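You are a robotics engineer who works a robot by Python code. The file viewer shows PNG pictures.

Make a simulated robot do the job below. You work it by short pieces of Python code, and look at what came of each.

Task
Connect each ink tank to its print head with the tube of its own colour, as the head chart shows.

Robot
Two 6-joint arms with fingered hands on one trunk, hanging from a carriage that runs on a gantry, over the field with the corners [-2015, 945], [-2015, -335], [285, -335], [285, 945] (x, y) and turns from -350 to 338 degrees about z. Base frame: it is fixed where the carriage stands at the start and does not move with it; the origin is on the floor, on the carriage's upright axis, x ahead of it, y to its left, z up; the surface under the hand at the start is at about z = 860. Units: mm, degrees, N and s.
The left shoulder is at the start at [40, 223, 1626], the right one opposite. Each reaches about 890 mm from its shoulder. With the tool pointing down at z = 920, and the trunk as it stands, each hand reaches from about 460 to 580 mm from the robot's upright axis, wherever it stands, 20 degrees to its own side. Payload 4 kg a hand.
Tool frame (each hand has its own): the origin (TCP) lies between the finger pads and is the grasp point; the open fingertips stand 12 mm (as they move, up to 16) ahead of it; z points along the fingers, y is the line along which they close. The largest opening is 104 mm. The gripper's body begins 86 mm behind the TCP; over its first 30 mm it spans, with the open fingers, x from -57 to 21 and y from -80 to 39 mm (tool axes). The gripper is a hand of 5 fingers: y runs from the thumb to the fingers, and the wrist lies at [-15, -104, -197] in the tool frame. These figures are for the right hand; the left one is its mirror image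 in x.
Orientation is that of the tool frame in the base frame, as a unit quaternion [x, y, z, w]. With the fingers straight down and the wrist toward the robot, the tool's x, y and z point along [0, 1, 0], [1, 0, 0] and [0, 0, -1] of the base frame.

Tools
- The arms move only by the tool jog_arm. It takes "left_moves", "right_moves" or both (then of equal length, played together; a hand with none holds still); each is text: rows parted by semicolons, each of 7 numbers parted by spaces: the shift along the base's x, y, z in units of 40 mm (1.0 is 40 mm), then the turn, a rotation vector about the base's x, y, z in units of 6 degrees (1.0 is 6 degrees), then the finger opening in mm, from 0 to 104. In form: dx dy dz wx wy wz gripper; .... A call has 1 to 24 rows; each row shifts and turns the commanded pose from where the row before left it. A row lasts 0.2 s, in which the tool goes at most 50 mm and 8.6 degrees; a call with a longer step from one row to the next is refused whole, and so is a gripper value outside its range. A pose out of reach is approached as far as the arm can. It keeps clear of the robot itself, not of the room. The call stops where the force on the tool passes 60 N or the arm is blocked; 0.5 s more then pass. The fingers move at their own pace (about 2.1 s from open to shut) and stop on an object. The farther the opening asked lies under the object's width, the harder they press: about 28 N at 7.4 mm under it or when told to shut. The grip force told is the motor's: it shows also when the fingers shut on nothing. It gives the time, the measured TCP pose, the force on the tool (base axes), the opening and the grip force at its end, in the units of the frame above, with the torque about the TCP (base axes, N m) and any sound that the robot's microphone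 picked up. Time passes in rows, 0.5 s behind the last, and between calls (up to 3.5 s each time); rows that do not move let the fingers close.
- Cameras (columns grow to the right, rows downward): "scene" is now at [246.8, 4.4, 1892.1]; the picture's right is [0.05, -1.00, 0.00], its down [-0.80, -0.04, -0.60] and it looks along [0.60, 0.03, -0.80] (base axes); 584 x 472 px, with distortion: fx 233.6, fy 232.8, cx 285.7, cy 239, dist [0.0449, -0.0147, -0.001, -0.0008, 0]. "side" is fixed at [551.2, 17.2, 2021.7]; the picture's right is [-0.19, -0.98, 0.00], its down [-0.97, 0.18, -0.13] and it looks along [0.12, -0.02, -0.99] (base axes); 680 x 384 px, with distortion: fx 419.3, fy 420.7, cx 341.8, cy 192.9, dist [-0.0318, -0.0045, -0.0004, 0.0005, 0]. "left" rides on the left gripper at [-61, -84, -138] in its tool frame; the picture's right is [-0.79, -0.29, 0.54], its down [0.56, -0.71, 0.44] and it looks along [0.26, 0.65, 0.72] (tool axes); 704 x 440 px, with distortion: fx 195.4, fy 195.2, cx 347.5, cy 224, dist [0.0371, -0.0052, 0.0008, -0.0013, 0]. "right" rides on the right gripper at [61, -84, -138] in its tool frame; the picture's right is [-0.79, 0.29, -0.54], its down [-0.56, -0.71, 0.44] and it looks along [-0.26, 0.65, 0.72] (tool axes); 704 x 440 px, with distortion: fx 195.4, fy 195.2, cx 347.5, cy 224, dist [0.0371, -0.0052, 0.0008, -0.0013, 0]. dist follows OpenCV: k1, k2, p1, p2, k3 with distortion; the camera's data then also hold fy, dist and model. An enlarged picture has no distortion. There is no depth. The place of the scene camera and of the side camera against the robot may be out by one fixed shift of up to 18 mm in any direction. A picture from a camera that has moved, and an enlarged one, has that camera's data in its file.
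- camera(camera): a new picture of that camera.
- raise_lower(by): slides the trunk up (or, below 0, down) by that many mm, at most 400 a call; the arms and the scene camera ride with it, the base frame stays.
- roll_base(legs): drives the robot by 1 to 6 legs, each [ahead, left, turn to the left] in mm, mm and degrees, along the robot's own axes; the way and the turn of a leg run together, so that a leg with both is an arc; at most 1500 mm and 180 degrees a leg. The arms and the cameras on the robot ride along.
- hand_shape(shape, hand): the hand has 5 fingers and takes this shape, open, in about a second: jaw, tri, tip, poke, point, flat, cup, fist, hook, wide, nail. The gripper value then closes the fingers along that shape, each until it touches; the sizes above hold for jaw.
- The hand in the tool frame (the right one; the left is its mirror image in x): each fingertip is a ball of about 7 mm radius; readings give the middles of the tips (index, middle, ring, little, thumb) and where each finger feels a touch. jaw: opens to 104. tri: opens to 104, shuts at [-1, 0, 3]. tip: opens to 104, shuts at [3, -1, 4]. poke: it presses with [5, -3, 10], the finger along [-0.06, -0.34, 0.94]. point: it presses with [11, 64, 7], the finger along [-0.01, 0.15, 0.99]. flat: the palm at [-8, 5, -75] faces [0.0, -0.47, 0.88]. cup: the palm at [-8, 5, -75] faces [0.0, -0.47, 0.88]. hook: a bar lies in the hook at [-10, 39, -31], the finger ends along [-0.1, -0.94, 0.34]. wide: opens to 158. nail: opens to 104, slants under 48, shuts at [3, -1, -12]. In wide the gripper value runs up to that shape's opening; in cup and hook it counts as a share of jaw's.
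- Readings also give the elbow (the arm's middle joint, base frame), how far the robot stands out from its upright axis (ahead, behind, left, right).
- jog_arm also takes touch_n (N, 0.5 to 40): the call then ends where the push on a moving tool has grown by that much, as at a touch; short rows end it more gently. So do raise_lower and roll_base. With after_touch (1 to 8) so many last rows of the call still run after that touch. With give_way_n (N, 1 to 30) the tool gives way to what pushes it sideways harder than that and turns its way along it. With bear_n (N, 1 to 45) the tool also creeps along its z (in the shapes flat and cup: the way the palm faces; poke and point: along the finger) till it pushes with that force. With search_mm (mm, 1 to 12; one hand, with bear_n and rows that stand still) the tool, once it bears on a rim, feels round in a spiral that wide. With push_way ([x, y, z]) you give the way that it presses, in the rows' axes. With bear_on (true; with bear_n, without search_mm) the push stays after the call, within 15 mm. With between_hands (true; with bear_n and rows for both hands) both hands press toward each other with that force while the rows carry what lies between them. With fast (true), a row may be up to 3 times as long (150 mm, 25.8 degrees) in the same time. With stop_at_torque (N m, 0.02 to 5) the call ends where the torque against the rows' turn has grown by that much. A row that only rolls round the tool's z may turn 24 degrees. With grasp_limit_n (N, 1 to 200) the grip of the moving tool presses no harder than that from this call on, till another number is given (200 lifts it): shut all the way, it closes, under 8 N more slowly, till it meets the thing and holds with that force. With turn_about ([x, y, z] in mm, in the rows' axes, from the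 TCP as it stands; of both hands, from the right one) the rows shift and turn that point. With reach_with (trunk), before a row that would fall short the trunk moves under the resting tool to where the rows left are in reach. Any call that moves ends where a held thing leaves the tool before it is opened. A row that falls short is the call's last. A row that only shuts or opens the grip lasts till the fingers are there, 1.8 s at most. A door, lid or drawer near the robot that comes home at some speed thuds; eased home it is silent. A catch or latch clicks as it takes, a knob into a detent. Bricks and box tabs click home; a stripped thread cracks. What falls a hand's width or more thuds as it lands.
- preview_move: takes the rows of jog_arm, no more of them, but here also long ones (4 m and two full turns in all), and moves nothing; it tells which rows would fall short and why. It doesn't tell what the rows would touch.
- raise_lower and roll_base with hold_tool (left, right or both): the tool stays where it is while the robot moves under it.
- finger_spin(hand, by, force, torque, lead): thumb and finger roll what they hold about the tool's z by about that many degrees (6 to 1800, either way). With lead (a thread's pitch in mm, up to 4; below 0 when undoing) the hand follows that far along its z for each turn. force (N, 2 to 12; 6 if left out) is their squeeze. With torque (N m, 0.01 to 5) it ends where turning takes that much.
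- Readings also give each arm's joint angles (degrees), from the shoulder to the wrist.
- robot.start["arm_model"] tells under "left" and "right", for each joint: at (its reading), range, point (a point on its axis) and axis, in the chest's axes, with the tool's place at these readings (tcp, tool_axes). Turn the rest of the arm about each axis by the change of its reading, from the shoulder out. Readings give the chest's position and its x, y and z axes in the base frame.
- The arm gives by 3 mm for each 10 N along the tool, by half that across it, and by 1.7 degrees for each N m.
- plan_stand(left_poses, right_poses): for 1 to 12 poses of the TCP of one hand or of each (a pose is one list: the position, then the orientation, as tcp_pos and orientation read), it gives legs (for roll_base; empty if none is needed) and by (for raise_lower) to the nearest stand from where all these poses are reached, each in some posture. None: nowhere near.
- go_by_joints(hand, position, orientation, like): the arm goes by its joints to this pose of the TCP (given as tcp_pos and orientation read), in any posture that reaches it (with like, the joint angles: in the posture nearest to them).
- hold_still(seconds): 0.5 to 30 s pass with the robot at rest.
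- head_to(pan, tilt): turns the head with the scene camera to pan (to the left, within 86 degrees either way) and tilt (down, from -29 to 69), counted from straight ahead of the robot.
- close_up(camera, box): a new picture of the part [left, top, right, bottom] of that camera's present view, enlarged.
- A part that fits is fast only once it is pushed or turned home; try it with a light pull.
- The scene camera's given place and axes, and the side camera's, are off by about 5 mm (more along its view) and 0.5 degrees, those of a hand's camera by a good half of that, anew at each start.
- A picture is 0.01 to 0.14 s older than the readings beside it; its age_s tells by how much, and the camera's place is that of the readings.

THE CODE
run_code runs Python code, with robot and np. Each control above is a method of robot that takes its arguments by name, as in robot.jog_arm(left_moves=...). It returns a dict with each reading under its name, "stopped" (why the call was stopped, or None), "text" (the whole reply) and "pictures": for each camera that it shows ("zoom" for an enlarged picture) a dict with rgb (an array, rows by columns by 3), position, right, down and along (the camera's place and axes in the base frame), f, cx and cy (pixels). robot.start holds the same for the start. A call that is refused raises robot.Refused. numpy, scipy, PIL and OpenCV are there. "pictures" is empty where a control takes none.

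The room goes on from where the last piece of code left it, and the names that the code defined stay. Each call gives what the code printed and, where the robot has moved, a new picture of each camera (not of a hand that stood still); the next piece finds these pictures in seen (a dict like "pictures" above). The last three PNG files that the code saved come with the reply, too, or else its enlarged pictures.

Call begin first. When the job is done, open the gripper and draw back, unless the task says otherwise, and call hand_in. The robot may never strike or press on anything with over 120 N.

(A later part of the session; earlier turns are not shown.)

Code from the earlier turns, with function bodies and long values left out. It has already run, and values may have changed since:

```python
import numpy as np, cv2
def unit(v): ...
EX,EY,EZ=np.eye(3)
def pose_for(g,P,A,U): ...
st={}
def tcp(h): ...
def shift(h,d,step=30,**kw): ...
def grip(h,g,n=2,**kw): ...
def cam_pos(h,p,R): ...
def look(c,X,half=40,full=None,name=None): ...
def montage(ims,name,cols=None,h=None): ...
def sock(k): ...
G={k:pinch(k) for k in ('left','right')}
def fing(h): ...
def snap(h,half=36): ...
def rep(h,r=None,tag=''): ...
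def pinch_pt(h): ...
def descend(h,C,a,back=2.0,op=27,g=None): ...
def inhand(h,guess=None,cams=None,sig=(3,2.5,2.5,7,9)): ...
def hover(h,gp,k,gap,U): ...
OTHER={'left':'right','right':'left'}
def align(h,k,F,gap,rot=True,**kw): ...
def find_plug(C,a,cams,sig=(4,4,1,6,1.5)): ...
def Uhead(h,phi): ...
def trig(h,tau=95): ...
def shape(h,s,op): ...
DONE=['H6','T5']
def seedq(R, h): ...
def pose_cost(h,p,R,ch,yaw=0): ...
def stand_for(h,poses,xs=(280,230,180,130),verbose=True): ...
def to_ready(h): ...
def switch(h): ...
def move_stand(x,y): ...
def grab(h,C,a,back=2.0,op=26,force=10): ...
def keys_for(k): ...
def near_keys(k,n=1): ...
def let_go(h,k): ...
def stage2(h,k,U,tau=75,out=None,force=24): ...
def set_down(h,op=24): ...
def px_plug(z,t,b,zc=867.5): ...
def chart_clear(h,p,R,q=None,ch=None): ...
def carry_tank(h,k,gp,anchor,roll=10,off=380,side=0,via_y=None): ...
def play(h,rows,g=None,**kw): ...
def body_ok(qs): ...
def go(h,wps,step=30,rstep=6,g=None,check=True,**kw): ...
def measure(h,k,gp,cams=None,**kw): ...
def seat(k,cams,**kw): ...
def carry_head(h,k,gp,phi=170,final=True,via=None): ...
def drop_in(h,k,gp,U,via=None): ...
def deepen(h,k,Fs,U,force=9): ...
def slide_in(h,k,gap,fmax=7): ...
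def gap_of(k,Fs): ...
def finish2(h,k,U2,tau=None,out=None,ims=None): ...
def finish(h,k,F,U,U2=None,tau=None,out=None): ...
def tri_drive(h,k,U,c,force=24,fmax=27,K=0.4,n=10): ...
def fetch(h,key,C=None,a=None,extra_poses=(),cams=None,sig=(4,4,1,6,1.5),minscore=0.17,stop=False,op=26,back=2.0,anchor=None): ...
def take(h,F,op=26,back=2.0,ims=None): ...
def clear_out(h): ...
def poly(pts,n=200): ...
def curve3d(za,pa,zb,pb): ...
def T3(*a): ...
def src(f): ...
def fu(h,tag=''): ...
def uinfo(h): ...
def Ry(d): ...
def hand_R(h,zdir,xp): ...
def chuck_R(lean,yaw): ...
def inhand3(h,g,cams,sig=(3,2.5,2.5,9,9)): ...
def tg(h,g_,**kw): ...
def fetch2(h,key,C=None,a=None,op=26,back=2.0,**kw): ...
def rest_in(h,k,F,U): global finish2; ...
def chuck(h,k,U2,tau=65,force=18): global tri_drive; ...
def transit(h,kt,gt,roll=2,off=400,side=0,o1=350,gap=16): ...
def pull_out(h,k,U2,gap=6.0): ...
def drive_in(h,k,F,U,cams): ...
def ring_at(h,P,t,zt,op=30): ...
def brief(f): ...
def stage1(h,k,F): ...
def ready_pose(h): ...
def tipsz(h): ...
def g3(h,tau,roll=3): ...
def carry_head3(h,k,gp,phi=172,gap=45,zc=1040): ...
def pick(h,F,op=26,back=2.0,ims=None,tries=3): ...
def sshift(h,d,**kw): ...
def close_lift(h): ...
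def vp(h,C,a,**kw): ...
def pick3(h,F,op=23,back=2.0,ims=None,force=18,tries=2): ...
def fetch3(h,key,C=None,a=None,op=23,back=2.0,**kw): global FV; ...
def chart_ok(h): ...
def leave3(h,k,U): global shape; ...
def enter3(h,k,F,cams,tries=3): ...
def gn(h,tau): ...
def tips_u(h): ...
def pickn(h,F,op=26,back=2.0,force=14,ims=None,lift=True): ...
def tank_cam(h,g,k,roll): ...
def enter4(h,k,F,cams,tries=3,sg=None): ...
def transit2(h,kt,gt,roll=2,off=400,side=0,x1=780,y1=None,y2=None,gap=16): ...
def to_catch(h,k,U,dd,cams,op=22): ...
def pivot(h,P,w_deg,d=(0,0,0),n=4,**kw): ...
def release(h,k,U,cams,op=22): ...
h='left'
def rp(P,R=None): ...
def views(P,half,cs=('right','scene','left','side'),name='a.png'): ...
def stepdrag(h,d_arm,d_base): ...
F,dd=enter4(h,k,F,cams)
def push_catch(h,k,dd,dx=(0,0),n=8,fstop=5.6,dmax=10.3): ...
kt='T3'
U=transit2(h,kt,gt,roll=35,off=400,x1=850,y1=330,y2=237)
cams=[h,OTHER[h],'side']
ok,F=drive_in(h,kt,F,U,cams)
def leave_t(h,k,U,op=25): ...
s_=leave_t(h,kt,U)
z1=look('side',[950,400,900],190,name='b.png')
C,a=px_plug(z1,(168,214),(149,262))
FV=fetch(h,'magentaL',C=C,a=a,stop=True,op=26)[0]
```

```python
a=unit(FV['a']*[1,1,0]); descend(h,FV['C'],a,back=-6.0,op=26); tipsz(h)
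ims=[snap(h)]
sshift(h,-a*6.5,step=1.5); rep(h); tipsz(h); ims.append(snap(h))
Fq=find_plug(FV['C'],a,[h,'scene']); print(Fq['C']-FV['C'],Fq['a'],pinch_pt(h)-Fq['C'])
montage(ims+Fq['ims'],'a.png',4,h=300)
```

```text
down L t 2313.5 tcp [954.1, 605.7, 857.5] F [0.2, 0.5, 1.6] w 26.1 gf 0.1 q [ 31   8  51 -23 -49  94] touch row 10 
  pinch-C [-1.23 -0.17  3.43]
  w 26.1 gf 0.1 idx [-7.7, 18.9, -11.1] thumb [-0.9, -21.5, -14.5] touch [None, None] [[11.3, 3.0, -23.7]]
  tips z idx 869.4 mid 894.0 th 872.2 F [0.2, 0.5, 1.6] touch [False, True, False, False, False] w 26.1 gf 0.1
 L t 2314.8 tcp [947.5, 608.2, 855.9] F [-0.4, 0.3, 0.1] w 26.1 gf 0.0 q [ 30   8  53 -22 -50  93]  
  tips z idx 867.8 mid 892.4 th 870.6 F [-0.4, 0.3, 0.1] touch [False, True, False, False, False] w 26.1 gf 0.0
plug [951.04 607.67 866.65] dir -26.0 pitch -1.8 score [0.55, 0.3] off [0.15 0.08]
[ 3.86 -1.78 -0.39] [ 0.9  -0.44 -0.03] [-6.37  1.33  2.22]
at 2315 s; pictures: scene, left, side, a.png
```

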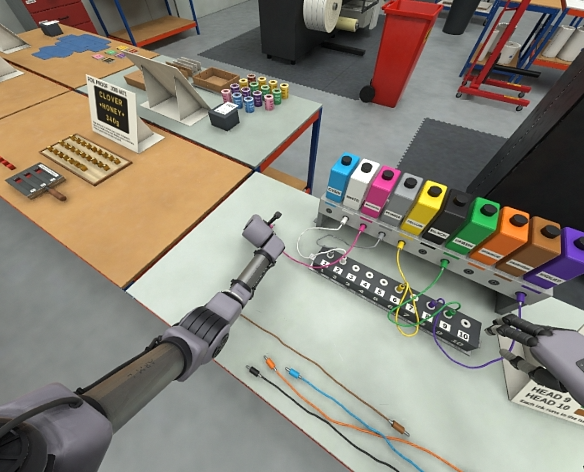

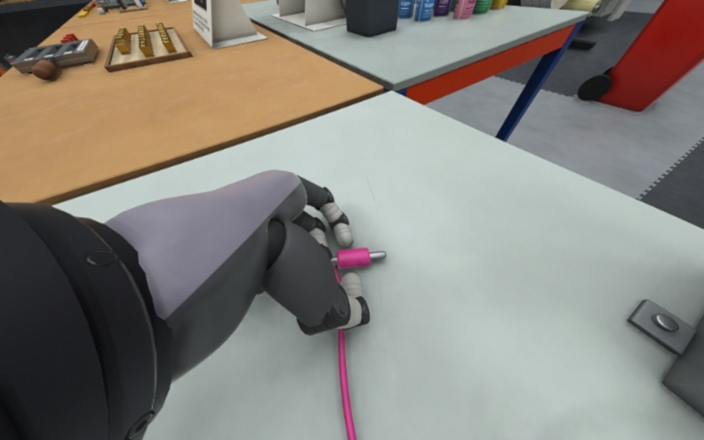

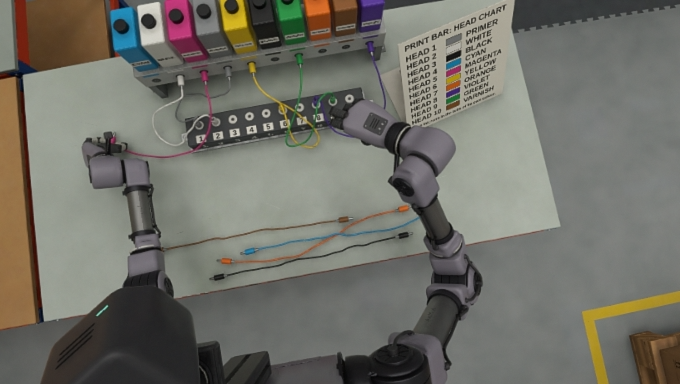

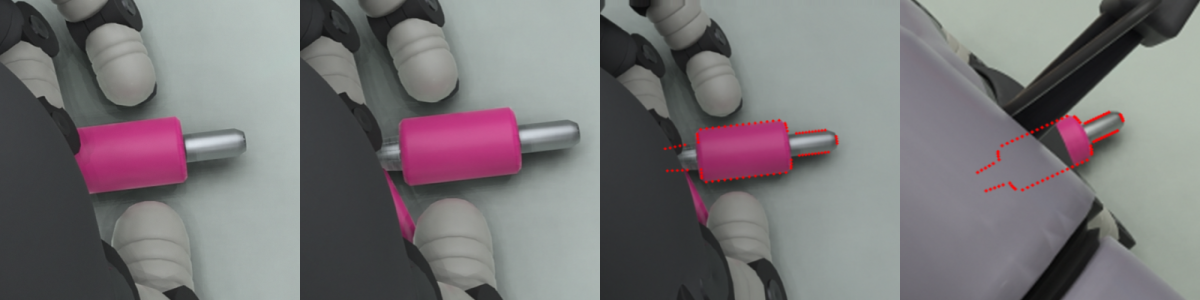

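```python
def close_pick(h,C,op=26,force=22,ims=None,zmax=3.6):
    ims=list(ims or []); dn=[0,0,-1]
    try: grip(h,op,3,bear_n=3,push_way=dn)
    except RuntimeError as e: print('  (cut)')
    tipsz(h); ims.append(snap(h))
    p,R=tcp(h); W=(R@np.array(st[h+'_fingertips']).T).T+p
    if (W[0,2]+W[4,2])/2-C[2]>zmax:
        montage(ims,'a.png',h=200); print('STOPPED: fingers stand too high'); return None,ims
    try: grip(h,0,4,bear_n=3,push_way=dn,grasp_limit_n=5)
    except RuntimeError as e: print('  (cut)'); tg(h,0,grasp_limit_n=5)
    tipsz(h)
    for dz in (8,10): sshift(h,[0,0,dz],step=8)
    tg(h,0,grasp_limit_n=force); fing(h)
    Fi=inhand(h); d=(Fi['g'][0]-tips_u(h))@G[h][2]; print('  plug beyond tips %.1f'%-d)
    ims+=Fi['ims']; montage(ims,'a.png',h=260)
    return Fi['g'],ims
sshift(h,a*3.5,step=1.5)
gp,ims=close_pick(h,Fq['C'])
```

```text
tips z idx 867.2 mid 891.7 th 870.0 F [-1.2, -1.1, 4.7] touch [True, True, False, False, True] w 26.6 gf 0.0
  tips z idx 867.8 mid 893.3 th 868.1 F [-0.1, -0.6, 2.7] touch [True, False, False, False, True] w 11.2 gf 4.7
  w 8.3 gf 10.4 idx [-7.2, 8.1, -12.7] thumb [0.4, -14.8, -12.8] touch [[-5.1, 3.9, -12.9], [-0.8, -9.9, -11.7]] []
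inhand dC(a,lat,u) [ 0.15  0.7  -1.13] yaw,pitch [-6.56  5.17] score [0.44, 0.26] off [1.56 0.06]
  plug beyond tips 1.2
at 2321 s; pictures: scene, left, side, a.png
```

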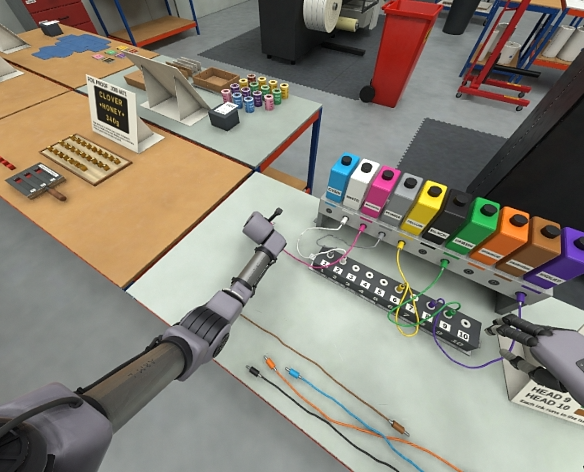

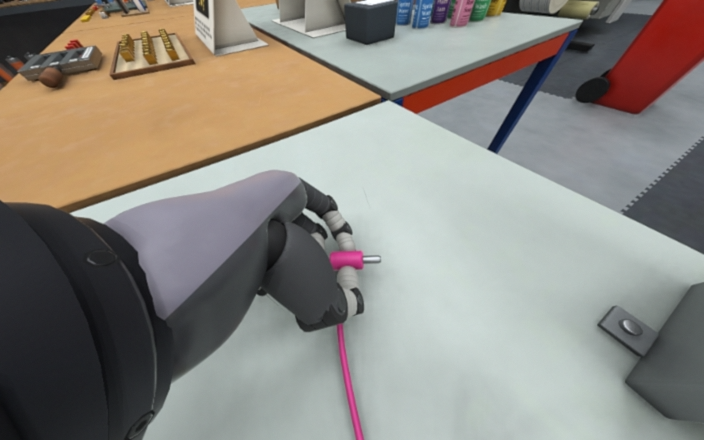

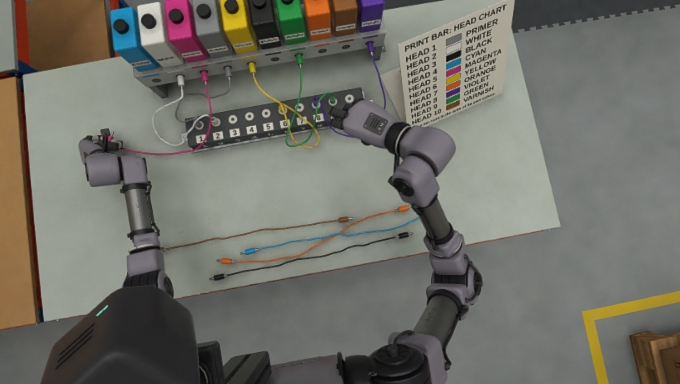

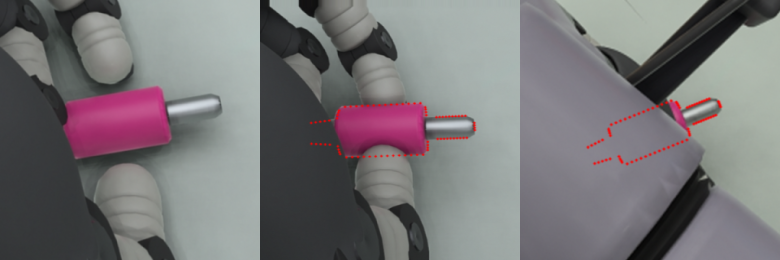

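```python
k='H4'; U=Uhead(h,172); p,R=tcp(h); a0=R@gp[1]
r=go(h,[pose_for(gp,[960,640,960],a0,EZ),pose_for(gp,[985,670,1050],a0,EZ)],step=10,touch_n=3); rep(h); fing(h)
ims=[look('side',[960,420,930],200)['rgb']]
r=go(h,[pose_for(gp,[965,590,1090],unit([0.4,-0.5,-0.75]),unit([0.3,-0.7,0.62])),pose_for(gp,[955,490,1090],-EZ,U)],step=12,rstep=4); rep(h); fing(h)
ims.append(look('side',[960,420,930],200)['rgb'])
montage(ims,'a.png',2,h=380)
```

```text
L t 2329.1 tcp [989.1, 668.8, 1039.3] F [0.3, -0.6, 0.5] w 6.7 gf 9.5 q [ 44  16  63 -10 -71  79]  
  w 6.7 gf 9.5 idx [-7.7, 8.7, -11.4] thumb [0.5, -13.9, -13.1] touch [[-7.0, 4.5, -12.3], [-2.6, -7.8, -11.8]] []
 L t 2339.7 tcp [967.0, 491.5, 1086.7] F [-0.1, -0.1, -1.2] w 6.5 gf 10.4 q [ 22  22  98  66 -46 -96]  
  w 6.5 gf 10.4 idx [-6.9, 8.3, -11.1] thumb [1.1, -15.5, -12.7] touch [[-5.3, 4.1, -12.4], [-0.9, -9.4, -12.1]] []
at 2340 s; pictures: scene, left, side, a.png
```

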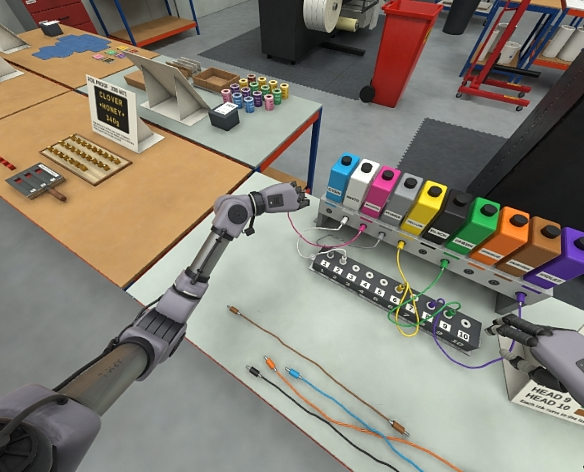

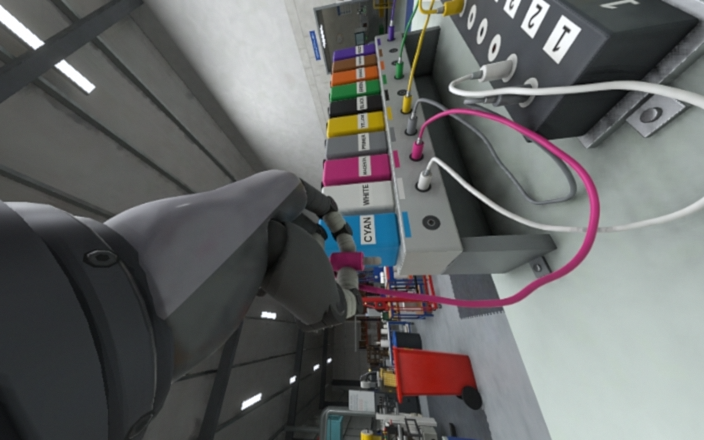

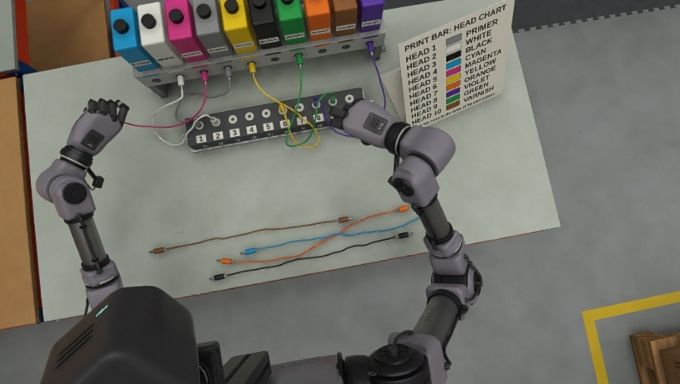

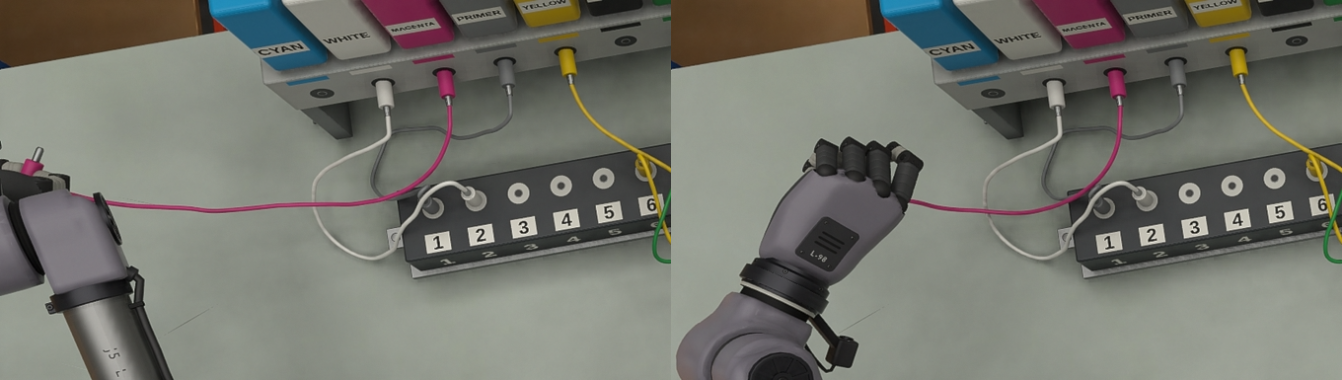

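```python
shift(h,[18,0,10],step=10)
move_stand(280,-17); fing(h)
ims=[look('side',[960,320,930],200)['rgb']]
r=go(h,[pose_for(gp,[965,210,1070],-EZ,U),hover(h,gp,k,70,U)],step=10,rstep=4,touch_n=3); rep(h)
r=go(h,[hover(h,gp,k,22,U)],step=4,touch_n=2.5); rep(h,tag='hover'); fing(h)
cams=[h,OTHER[h]]
F=measure(h,k,gp,cams=cams,sig=(2,1.2,1.0,1.5,8))
ims.append(look('side',[960,320,930],200)['rgb'])
montage(ims,'b.png',2,h=380); montage(F['ims'],'a.png',3,h=360)
```

```text
rolled [280.9, -16.6, 1344.6] [282.3, -16.6, 0.4] None []
  w 6.4 gf 9.8 idx [-7.5, 8.1, -12.6] thumb [1.1, -15.5, -12.7] touch [[-5.8, 3.9, -12.4], [1.0, -10.3, -11.6]] []
 L t 2348.9 tcp [945.3, 204.8, 1010.2] F [1.0, 0.9, -0.3] w 6.4 gf 10.6 q [  15   10   98   59  -43 -104]  
hover L t 2352.0 tcp [943.8, 205.0, 961.9] F [0.0, -0.1, 0.6] w 6.4 gf 9.4 q [  14   10   91   67  -40 -114]  
  w 6.4 gf 9.4 idx [-7.5, 8.1, -12.6] thumb [2.6, -14.6, -12.8] touch [[-4.9, 3.7, -12.0], [0.5, -9.6, -11.9]] []
[('left', [0.6, 0.3, 0.0], ['H4', 'H3', 'H5']), ('right', [0.7, -0.8, -0.9], ['H4', 'H3', 'H5'])]
meas lat [-2.65  3.66  0.  ] gap 22.7 axis [-0.06  0.04 -1.  ] ang 4.4 score [0.42, 0.24] | inhand [-0.8  -1.28 -1.64] [-9.42  8.47]
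at 2352 s; pictures: scene, right, left, side, b.png, a.png
```

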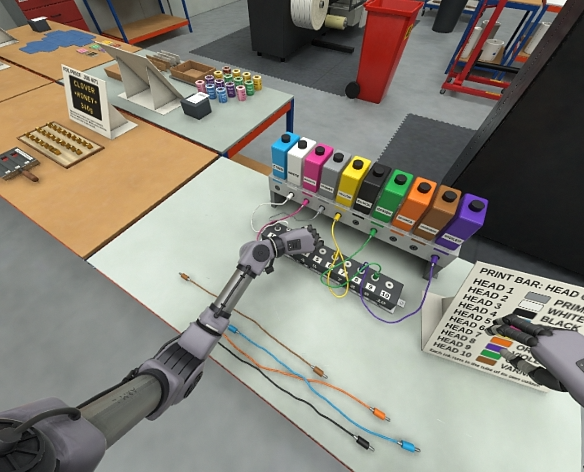

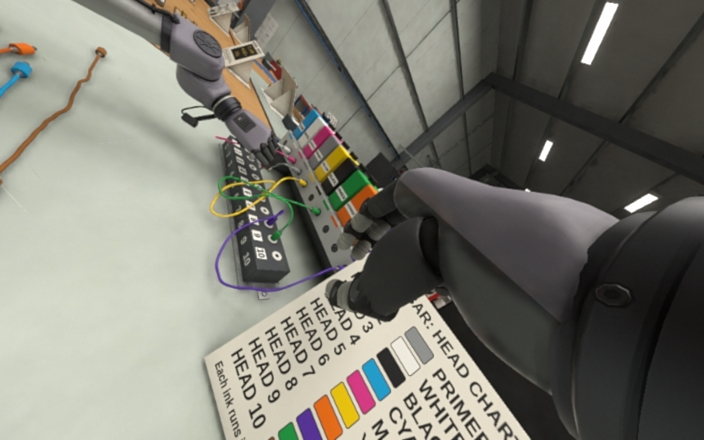

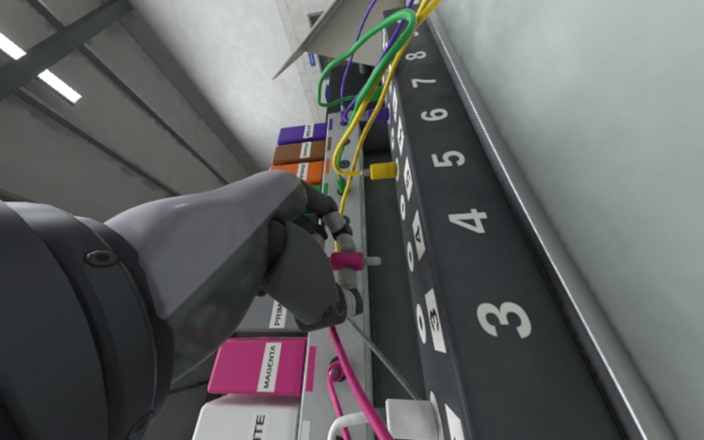

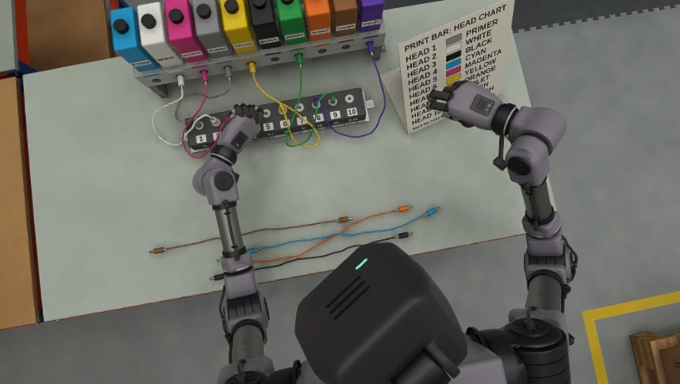

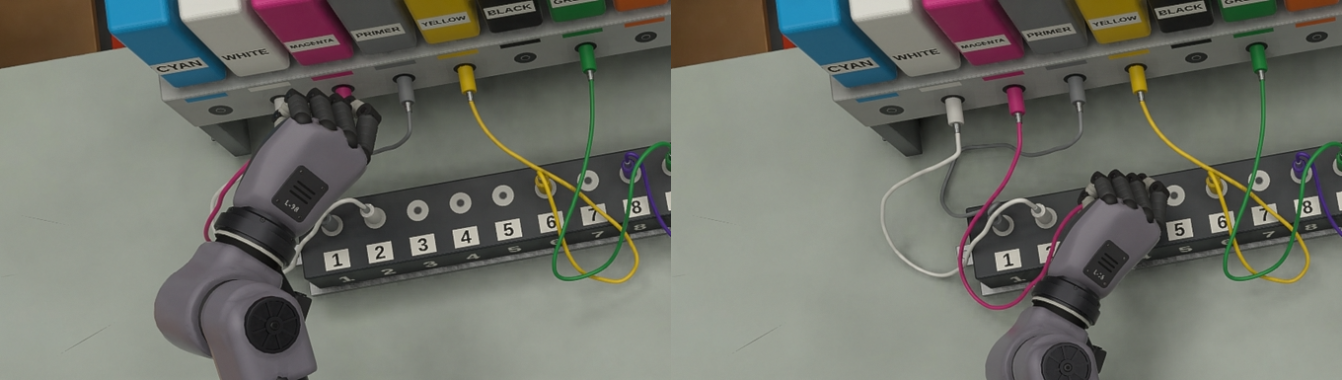

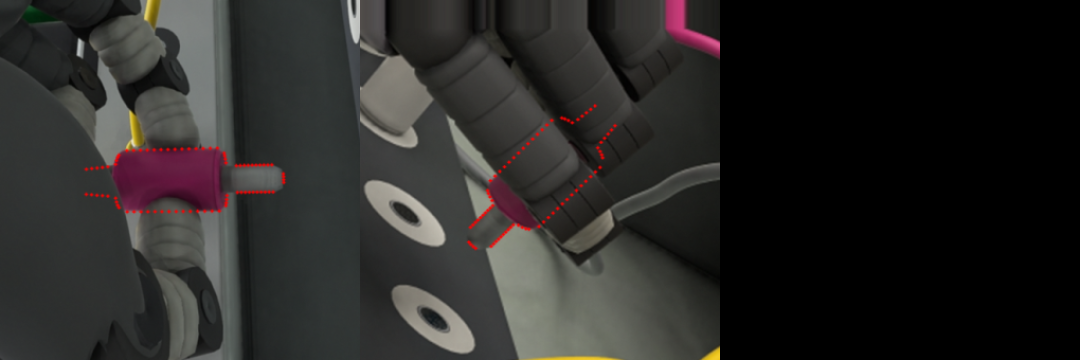

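```python
gp=F['g']
r=go(h,[pose_for(gp,[938,215,1050],-EZ,U),pose_for(gp,[955,280,1180],-EZ,U),pose_for(gp,[975,320,1310],-EZ,U)],step=12,rstep=4,touch_n=3); rep(h); fing(h)
zz=views([970,300,1040],190,cs=('right','scene','left','side'))
```

```text
L t 2368.0 tcp [989.1, 318.3, 1308.4] F [-0.8, -0.1, -0.3] w 6.4 gf 10.1 q [ 43  30  99  66 -58 -78]  
  w 6.4 gf 10.1 idx [-7.5, 8.1, -12.6] thumb [2.6, -14.6, -12.8] touch [[-5.5, 3.8, -11.9], [-0.4, -10.0, -12.1]] []
at 2372 s; pictures: scene, left, side, a.png
```

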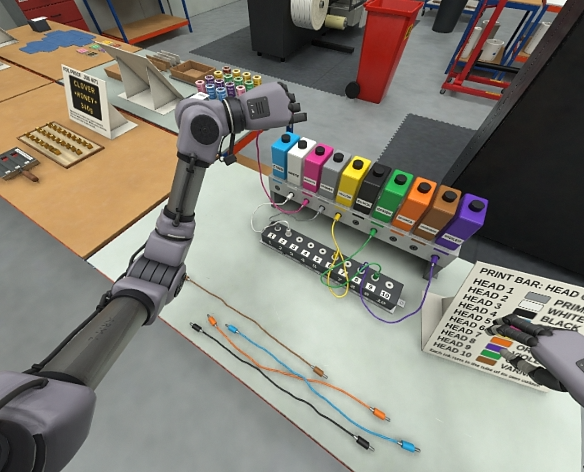

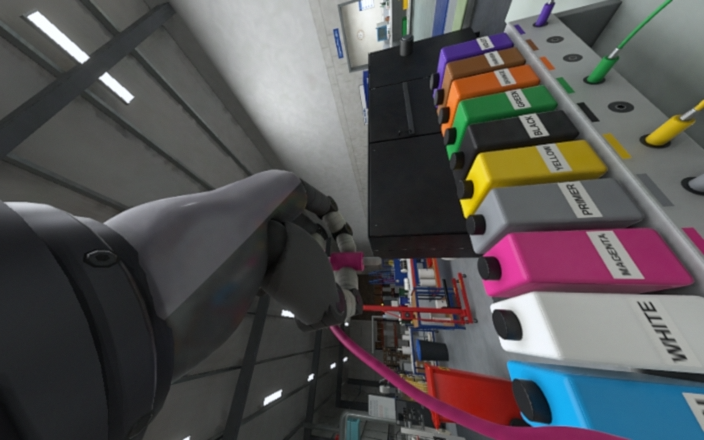

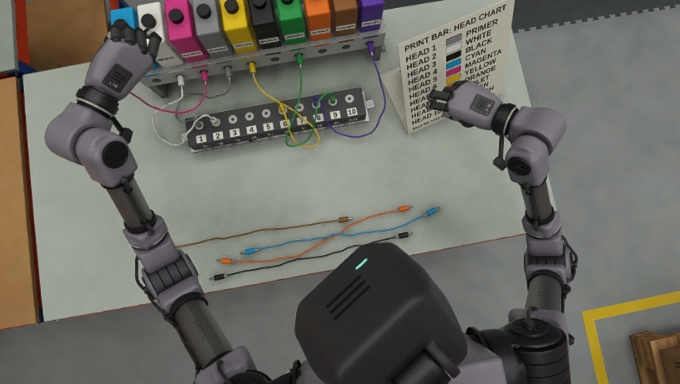

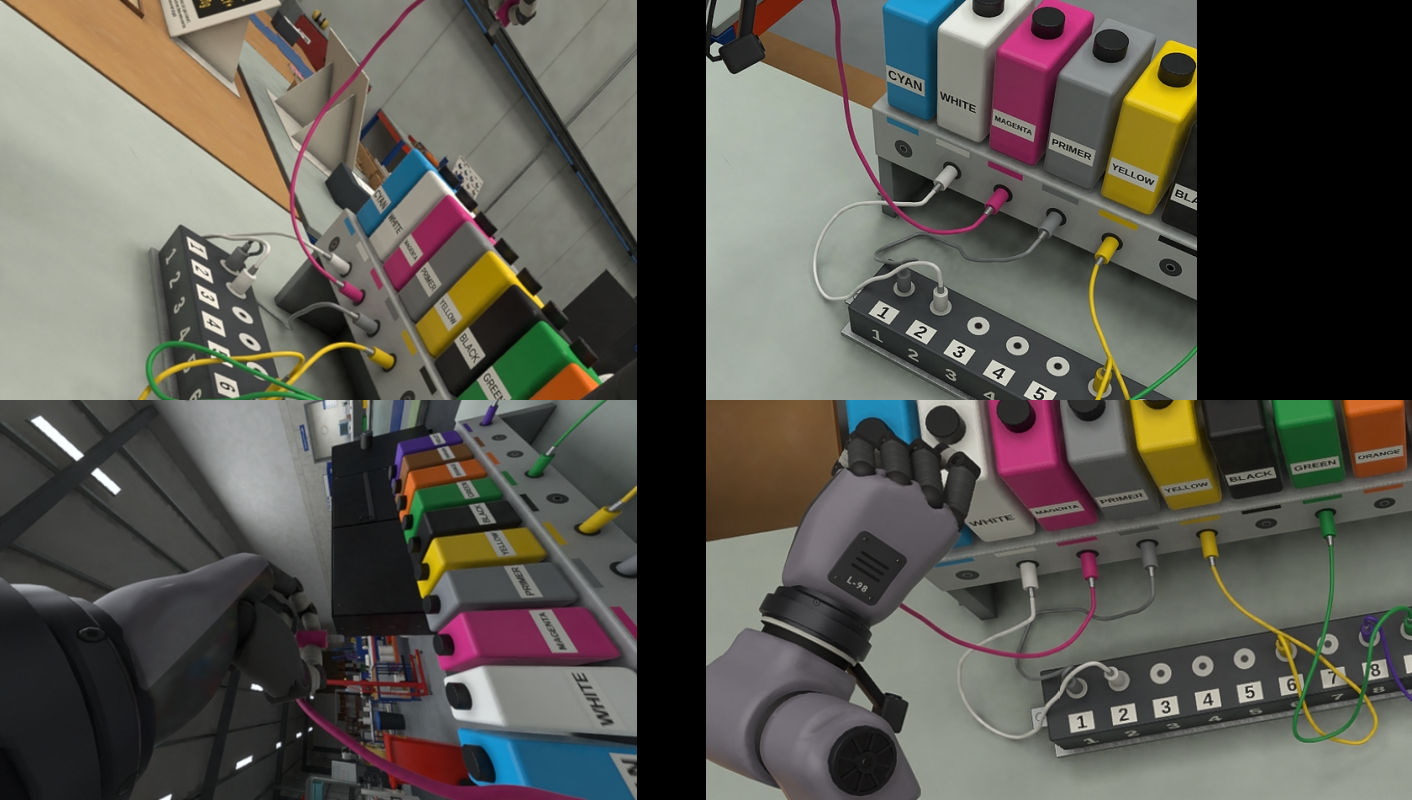

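```python
k='H5'; U=Uhead(h,200); U_=Uhead(h,208)
print(stand_for(h,[hover(h,gp,k,-10,U),pose_for(trig(h,70),sock(k)+[0,0,25],-EZ,Uhead(h,160)),pose_for(gp,[985,330,1080],-EZ,U_)],xs=(280,)))
r=go(h,[pose_for(gp,[990,370,1200],-EZ,U),pose_for(gp,[992,330,1090],-EZ,U_),pose_for(gp,[988,250,1030],-EZ,U_)],step=10,rstep=4,touch_n=3); rep(h); fing(h)
zz=views([960,300,960],170,cs=('right','scene','left','side'))
```

```text
stand 10.0 280 60 [[28, 5, 64, 89, -63, -145], [34, -13, 76, 16, -78, -71], [54, 22, 41, 99, -86, -143]]
(280, 60.31506845242882)
[[  43.   31.   97.   71.  -58.  -82.]
 [  45.   35.   85.   90.  -62.  -99.]
 [  51.   35.   66.  101.  -74. -116.]
 [  62.   33.   41.  102.  -88. -133.]
 [  70.   30.   22.   97.  -92. -146.]
 [  76.   27.    4.   93.  -96. -157.]
 [  51.   28.   46.  105.  -91. -139.]
 [  62.   24.   22.   98.  -92. -153.]
 [  70.   21.    3.   94.  -91. -165.]]
Traceback (most recent call last):
  File "code263", line 3, in <module>
    r=go(h,[pose_for(gp,[990,370,1200],-EZ,U),pose_for(gp,[992,330,1090],-EZ,U_),pose_for(gp,[988,250,1030],-EZ,U_)],step=10,rstep=4,touch_n=3); rep(h); fing(h)
RuntimeError: path not reachable e=81.3
at 2372 s; pictures: none, as the robot has not moved
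```

```python
PS={'a':pose_for(gp,[990,370,1200],-EZ,U),'b':pose_for(gp,[990,330,1090],-EZ,U),'b8':pose_for(gp,[990,330,1090],-EZ,U_),'c':pose_for(gp,[985,250,1030],-EZ,U),'c8':pose_for(gp,[985,250,1030],-EZ,U_),'d':pose_for(gp,[968,215,990],-EZ,U),'e':hover(h,gp,k,-10,U)}
for cy in (-40,0,40,80,120):
    print(cy,{n:(round(float(c[0]),1),None if c[1] is None else np.round(c[1]).astype(int).tolist()) for n,P in PS.items() for c in [pose_cost(h,*P,np.array([283,cy,1344.6]))]})
```

```text
-40 {'a': (3.4, [68, 34, 31, 99, -91, -137]), 'b': (1000000000.0, None), 'b8': (1000000000.0, None), 'c': (0.0, [47, 24, 43, 102, -78, -146]), 'c8': (1000000000.0, None), 'd': (0.0, [40, 21, 50, 102, -74, -147]), 'e': (0.0, [30, 16, 57, 101, -69, -149])}
0 {'a': (0.0, [57, 33, 51, 103, -84, -127]), 'b': (0.0, [51, 28, 45, 103, -81, -140]), 'b8': (1000000000.0, None), 'c': (0.0, [42, 20, 54, 100, -73, -141]), 'c8': (8.3, [59, 19, 23, 97, -86, -156]), 'd': (0.0, [36, 17, 57, 99, -70, -143]), 'e': (0.0, [28, 12, 62, 96, -66, -147])}
40 {'a': (0.0, [52, 31, 62, 101, -79, -121]), 'b': (0.0, [45, 25, 56, 101, -76, -134]), 'b8': (2.2, [58, 24, 33, 99, -89, -146]), 'c': (0.0, [39, 17, 60, 96, -70, -137]), 'c8': (0.1, [49, 17, 43, 97, -81, -146]), 'd': (0.0, [34, 13, 62, 94, -68, -140]), 'e': (0.0, [27, 7, 65, 92, -64, -145])}
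80 {'a': (0.0, [48, 28, 70, 98, -76, -117]), 'b': (0.0, [42, 22, 64, 97, -72, -130]), 'b8': (0.0, [51, 21, 48, 99, -84, -138]), 'c': (0.0, [37, 13, 65, 91, -68, -134]), 'c8': (0.0, [45, 13, 51, 95, -78, -142]), 'd': (0.0, [33, 9, 65, 90, -65, -138]), 'e': (0.0, [27, 3, 66, 87, -62, -144])}
120 {'a': (0.0, [46, 24, 76, 94, -73, -113]), 'b': (0.0, [40, 18, 69, 93, -70, -127]), 'b8': (0.0, [47, 18, 56, 96, -80, -134]), 'c': (0.0, [36, 8, 68, 86, -66, -132]), 'c8': (0.0, [43, 9, 55, 91, -75, -139]), 'd': (0.0, [32, 4, 67, 85, -63, -137]), 'e': (0.7, [27, -2, 66, 83, -60, -144])}
at 2372 s; pictures: none, as the robot has not moved
```

```python
move_stand(283,80); fing(h)
r=go(h,[pose_for(gp,[990,385,1200],-EZ,U),pose_for(gp,[992,330,1090],-EZ,U_),pose_for(gp,[988,250,1030],-EZ,U_)],step=10,rstep=4,touch_n=3); rep(h); fing(h)
zz=views([960,300,960],170,cs=('right','scene','left','side'))
```

```text
rolled [282.7, 78.6, 1344.2] [281.4, 79.2, -0.0] None []
  w 6.4 gf 10.2 idx [-7.5, 8.1, -12.6] thumb [2.6, -14.6, -12.8] touch [[-4.2, 4.2, -12.5], [-0.1, -9.8, -12.5]] []
 L t 2392.2 tcp [997.4, 243.8, 1025.9] F [0.0, -0.2, 0.7] w 6.4 gf 9.6 q [  47   13   47   94  -78 -144]  
  w 6.4 gf 9.6 idx [-7.5, 8.1, -12.6] thumb [2.6, -14.6, -12.8] touch [[-5.2, 4.1, -12.1], [0.5, -9.6, -11.3]] []
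at 2392 s; pictures: scene, right, left, side, a.png
```

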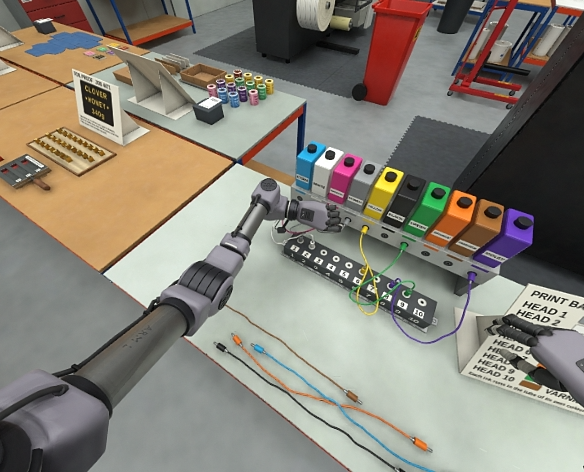

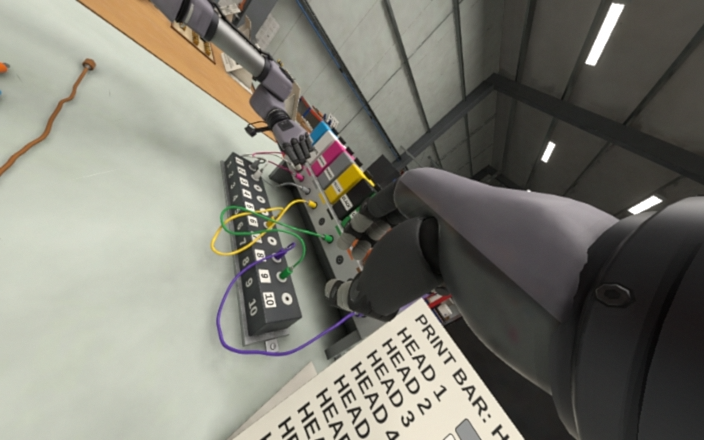

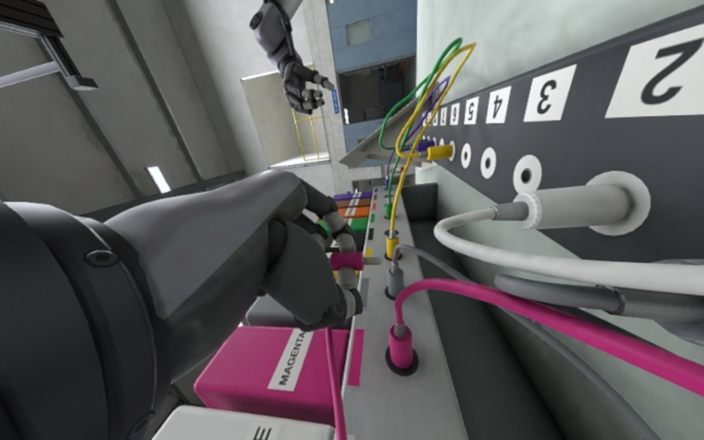

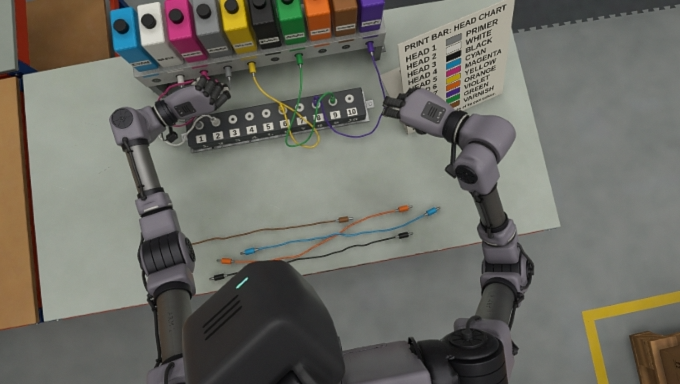

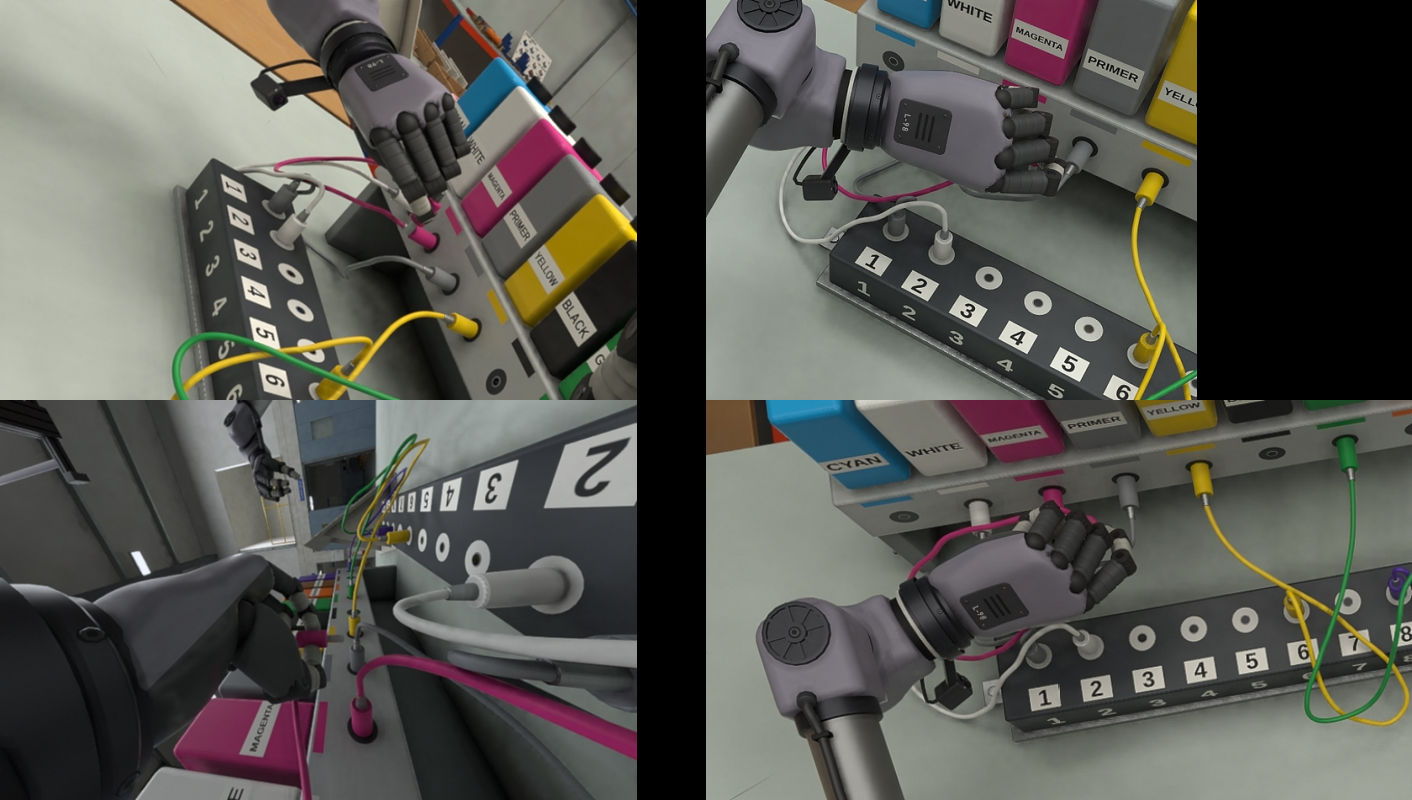

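```python
r=go(h,[pose_for(gp,[968,205,1018],-EZ,U),pose_for(gp,[955,185,985],-EZ,U)],step=6,rstep=3,touch_n=2.5); rep(h)
if not r['stopped']:
    r=go(h,[hover(h,gp,k,24,U)],step=4,touch_n=2.5); rep(h,tag='hover'); fing(h)
cams=[h,OTHER[h]]
F=measure(h,k,gp,cams=cams,sig=(2,1.2,1.0,1.5,8))
zz=views([940,210,950],130,name='b.png'); montage(F['ims'],'a.png',3,h=360)
```

```text
L t 2396.3 tcp [965.2, 178.7, 984.3] F [-0.5, -0.4, -0.1] w 6.4 gf 10.3 q [  30    5   70   86  -64 -136]  
hover L t 2399.0 tcp [943.0, 151.1, 963.3] F [0.9, 0.0, 0.3] w 6.4 gf 9.7 q [  25    2   74   83  -62 -136]  
  w 6.4 gf 9.7 idx [-7.5, 8.1, -12.6] thumb [2.6, -14.6, -12.8] touch [[-4.0, 3.7, -11.7], [0.2, -9.6, -13.0]] []
[('left', [1.7, 1.4, -0.3], ['H5', 'H4']), ('right', [-0.5, -0.6, -1.4], ['H5', 'H4', 'H3'])]
meas lat [0.39 0.07 0.  ] gap 22.6 axis [ 0.01 -0.01 -1.  ] ang 1.0 score [0.39, 0.3] | inhand [-0.39 -0.2  -1.01] [-8.98  7.52]
at 2399 s; pictures: scene, left, side, b.png, a.png
```

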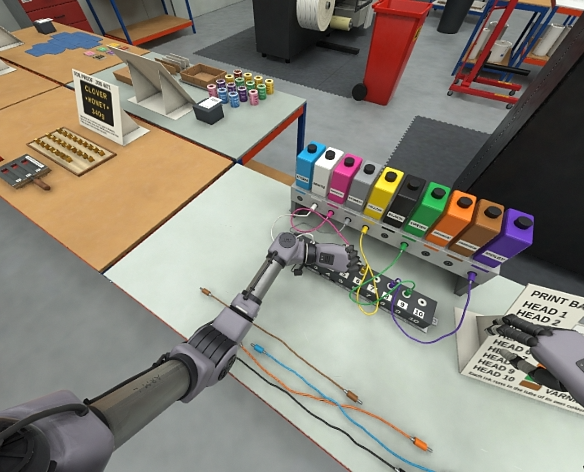

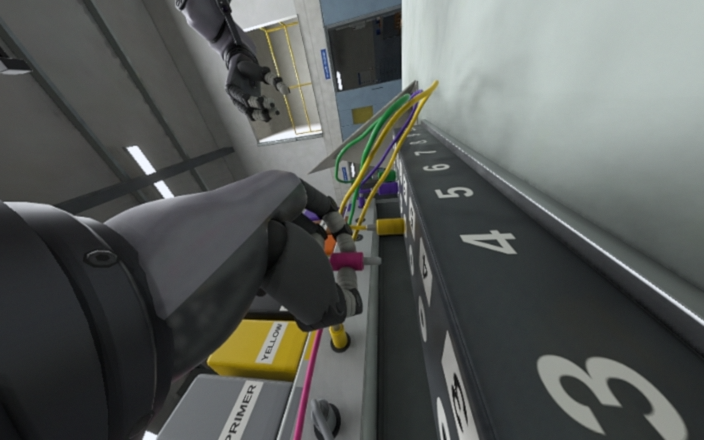

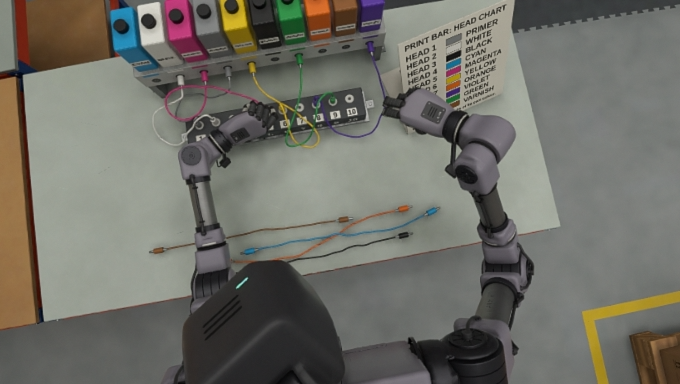

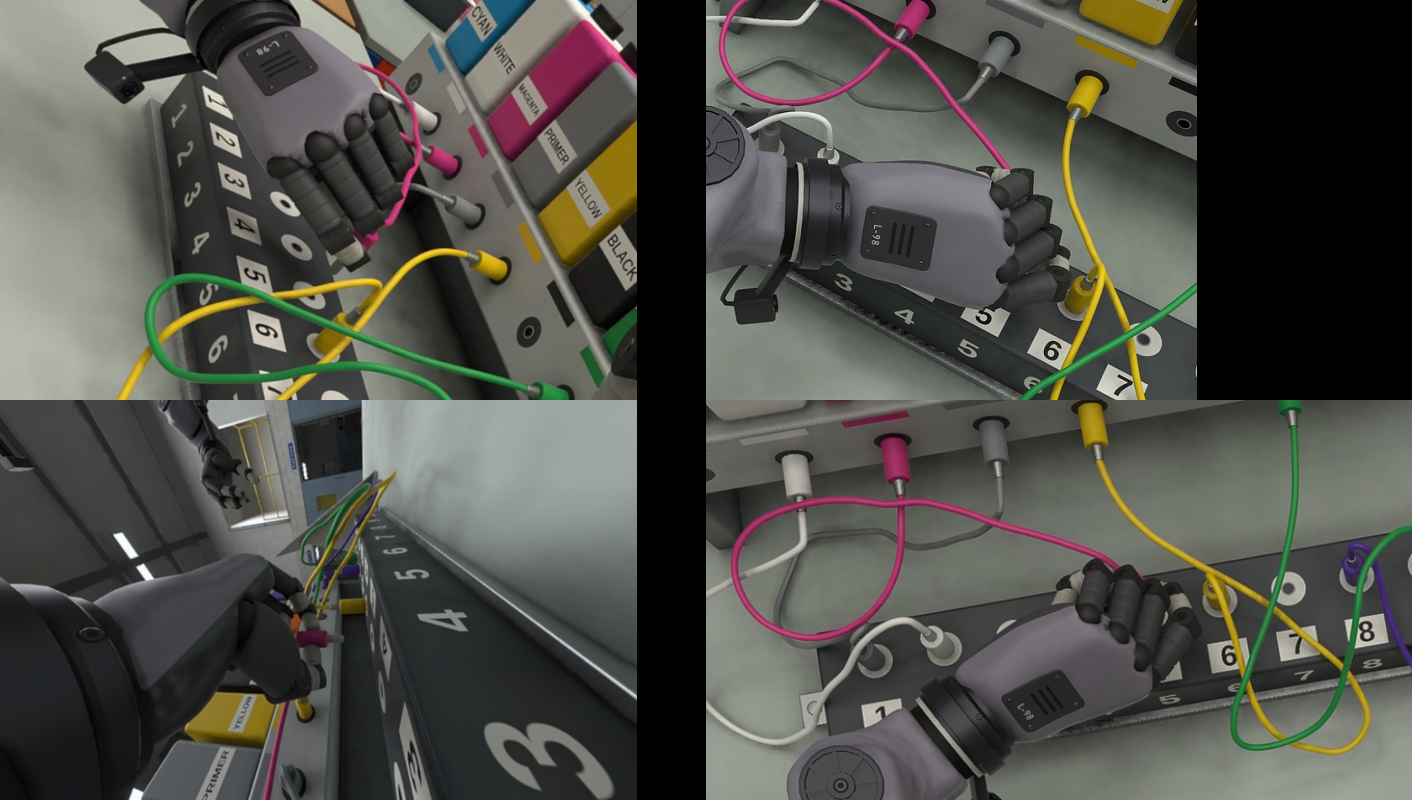

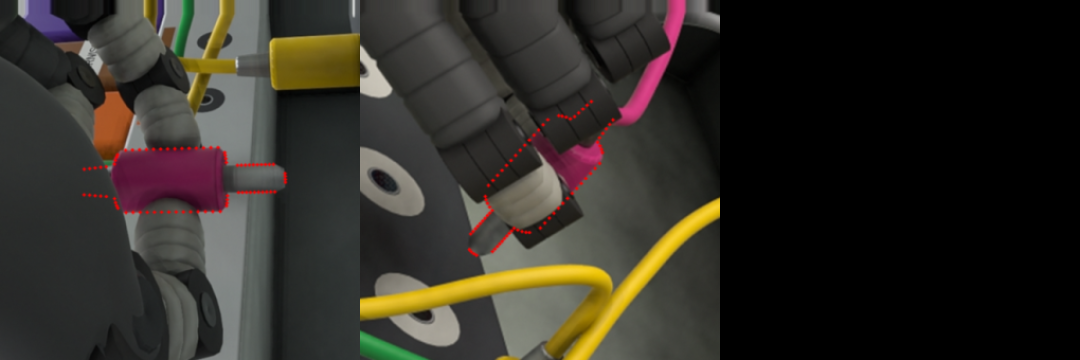

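```python
F,dd=enter4(h,k,F,cams); print(dd); fing(h); print(cam_pos(h,*tcp(h)))
```

```text
[('left', [0.0, 0.0, 0.0], []), ('right', [-0.5, -0.6, -1.3], ['H5', 'H4'])]
meas lat [ 0.43 -2.16  0.  ] gap 10.3 axis [ 0.01 -0.02 -1.  ] ang 1.4 score [0.37, 0.16] | inhand [ 1.54 -1.03  0.05] [-8.08  6.32]
[('left', [0.0, 0.0, 0.0], []), ('right', [-0.5, -0.6, -1.3], ['H5'])]
meas lat [-1.18  0.31  0.  ] gap 5.2 axis [ 0.01 -0.01 -1.  ] ang 0.9 score [0.41, 0.19] | inhand [-0.17  0.08 -0.59] [-8.17  5.67]
[('left', [0.0, 0.0, 0.0], []), ('right', [-0.4, -0.7, -1.3], ['H5'])]
meas lat [-1.53  2.31  0.  ] gap 4.0 axis [-0.07  0.05 -1.  ] ang 4.7 score [0.37, 0.17] | inhand [-0.87 -0.72 -0.63] [-9.52  9.93]
[('left', [0.0, 0.0, 0.0], []), ('right', [-0.4, -0.6, -1.3], ['H5'])]
meas lat [ 1.29 -1.06  0.  ] gap 3.2 axis [ 0.04 -0.02 -1.  ] ang 2.5 score [0.37, 0.15] | inhand [ 0.27 -1.08 -1.01] [-9.12  7.69]
Traceback (most recent call last):
  File "code267", line 1, in <module>
    F,dd=enter4(h,k,F,cams); print(dd); fing(h); print(cam_pos(h,*tcp(h)))
         ~~~~~~^^^^^^^^^^^^
  File "code210", line 10, in enter4
    if np.linalg.norm(F['lat'])>1.5: montage(ims,'a.png',4,h=300); raise RuntimeError('not aligned')
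                                                                   ^^^^^^^^^^^^^^^^^^^^^^^^^^^^^^^^^
RuntimeError: not aligned
at 2402 s; pictures: scene, left, side, a.png
```

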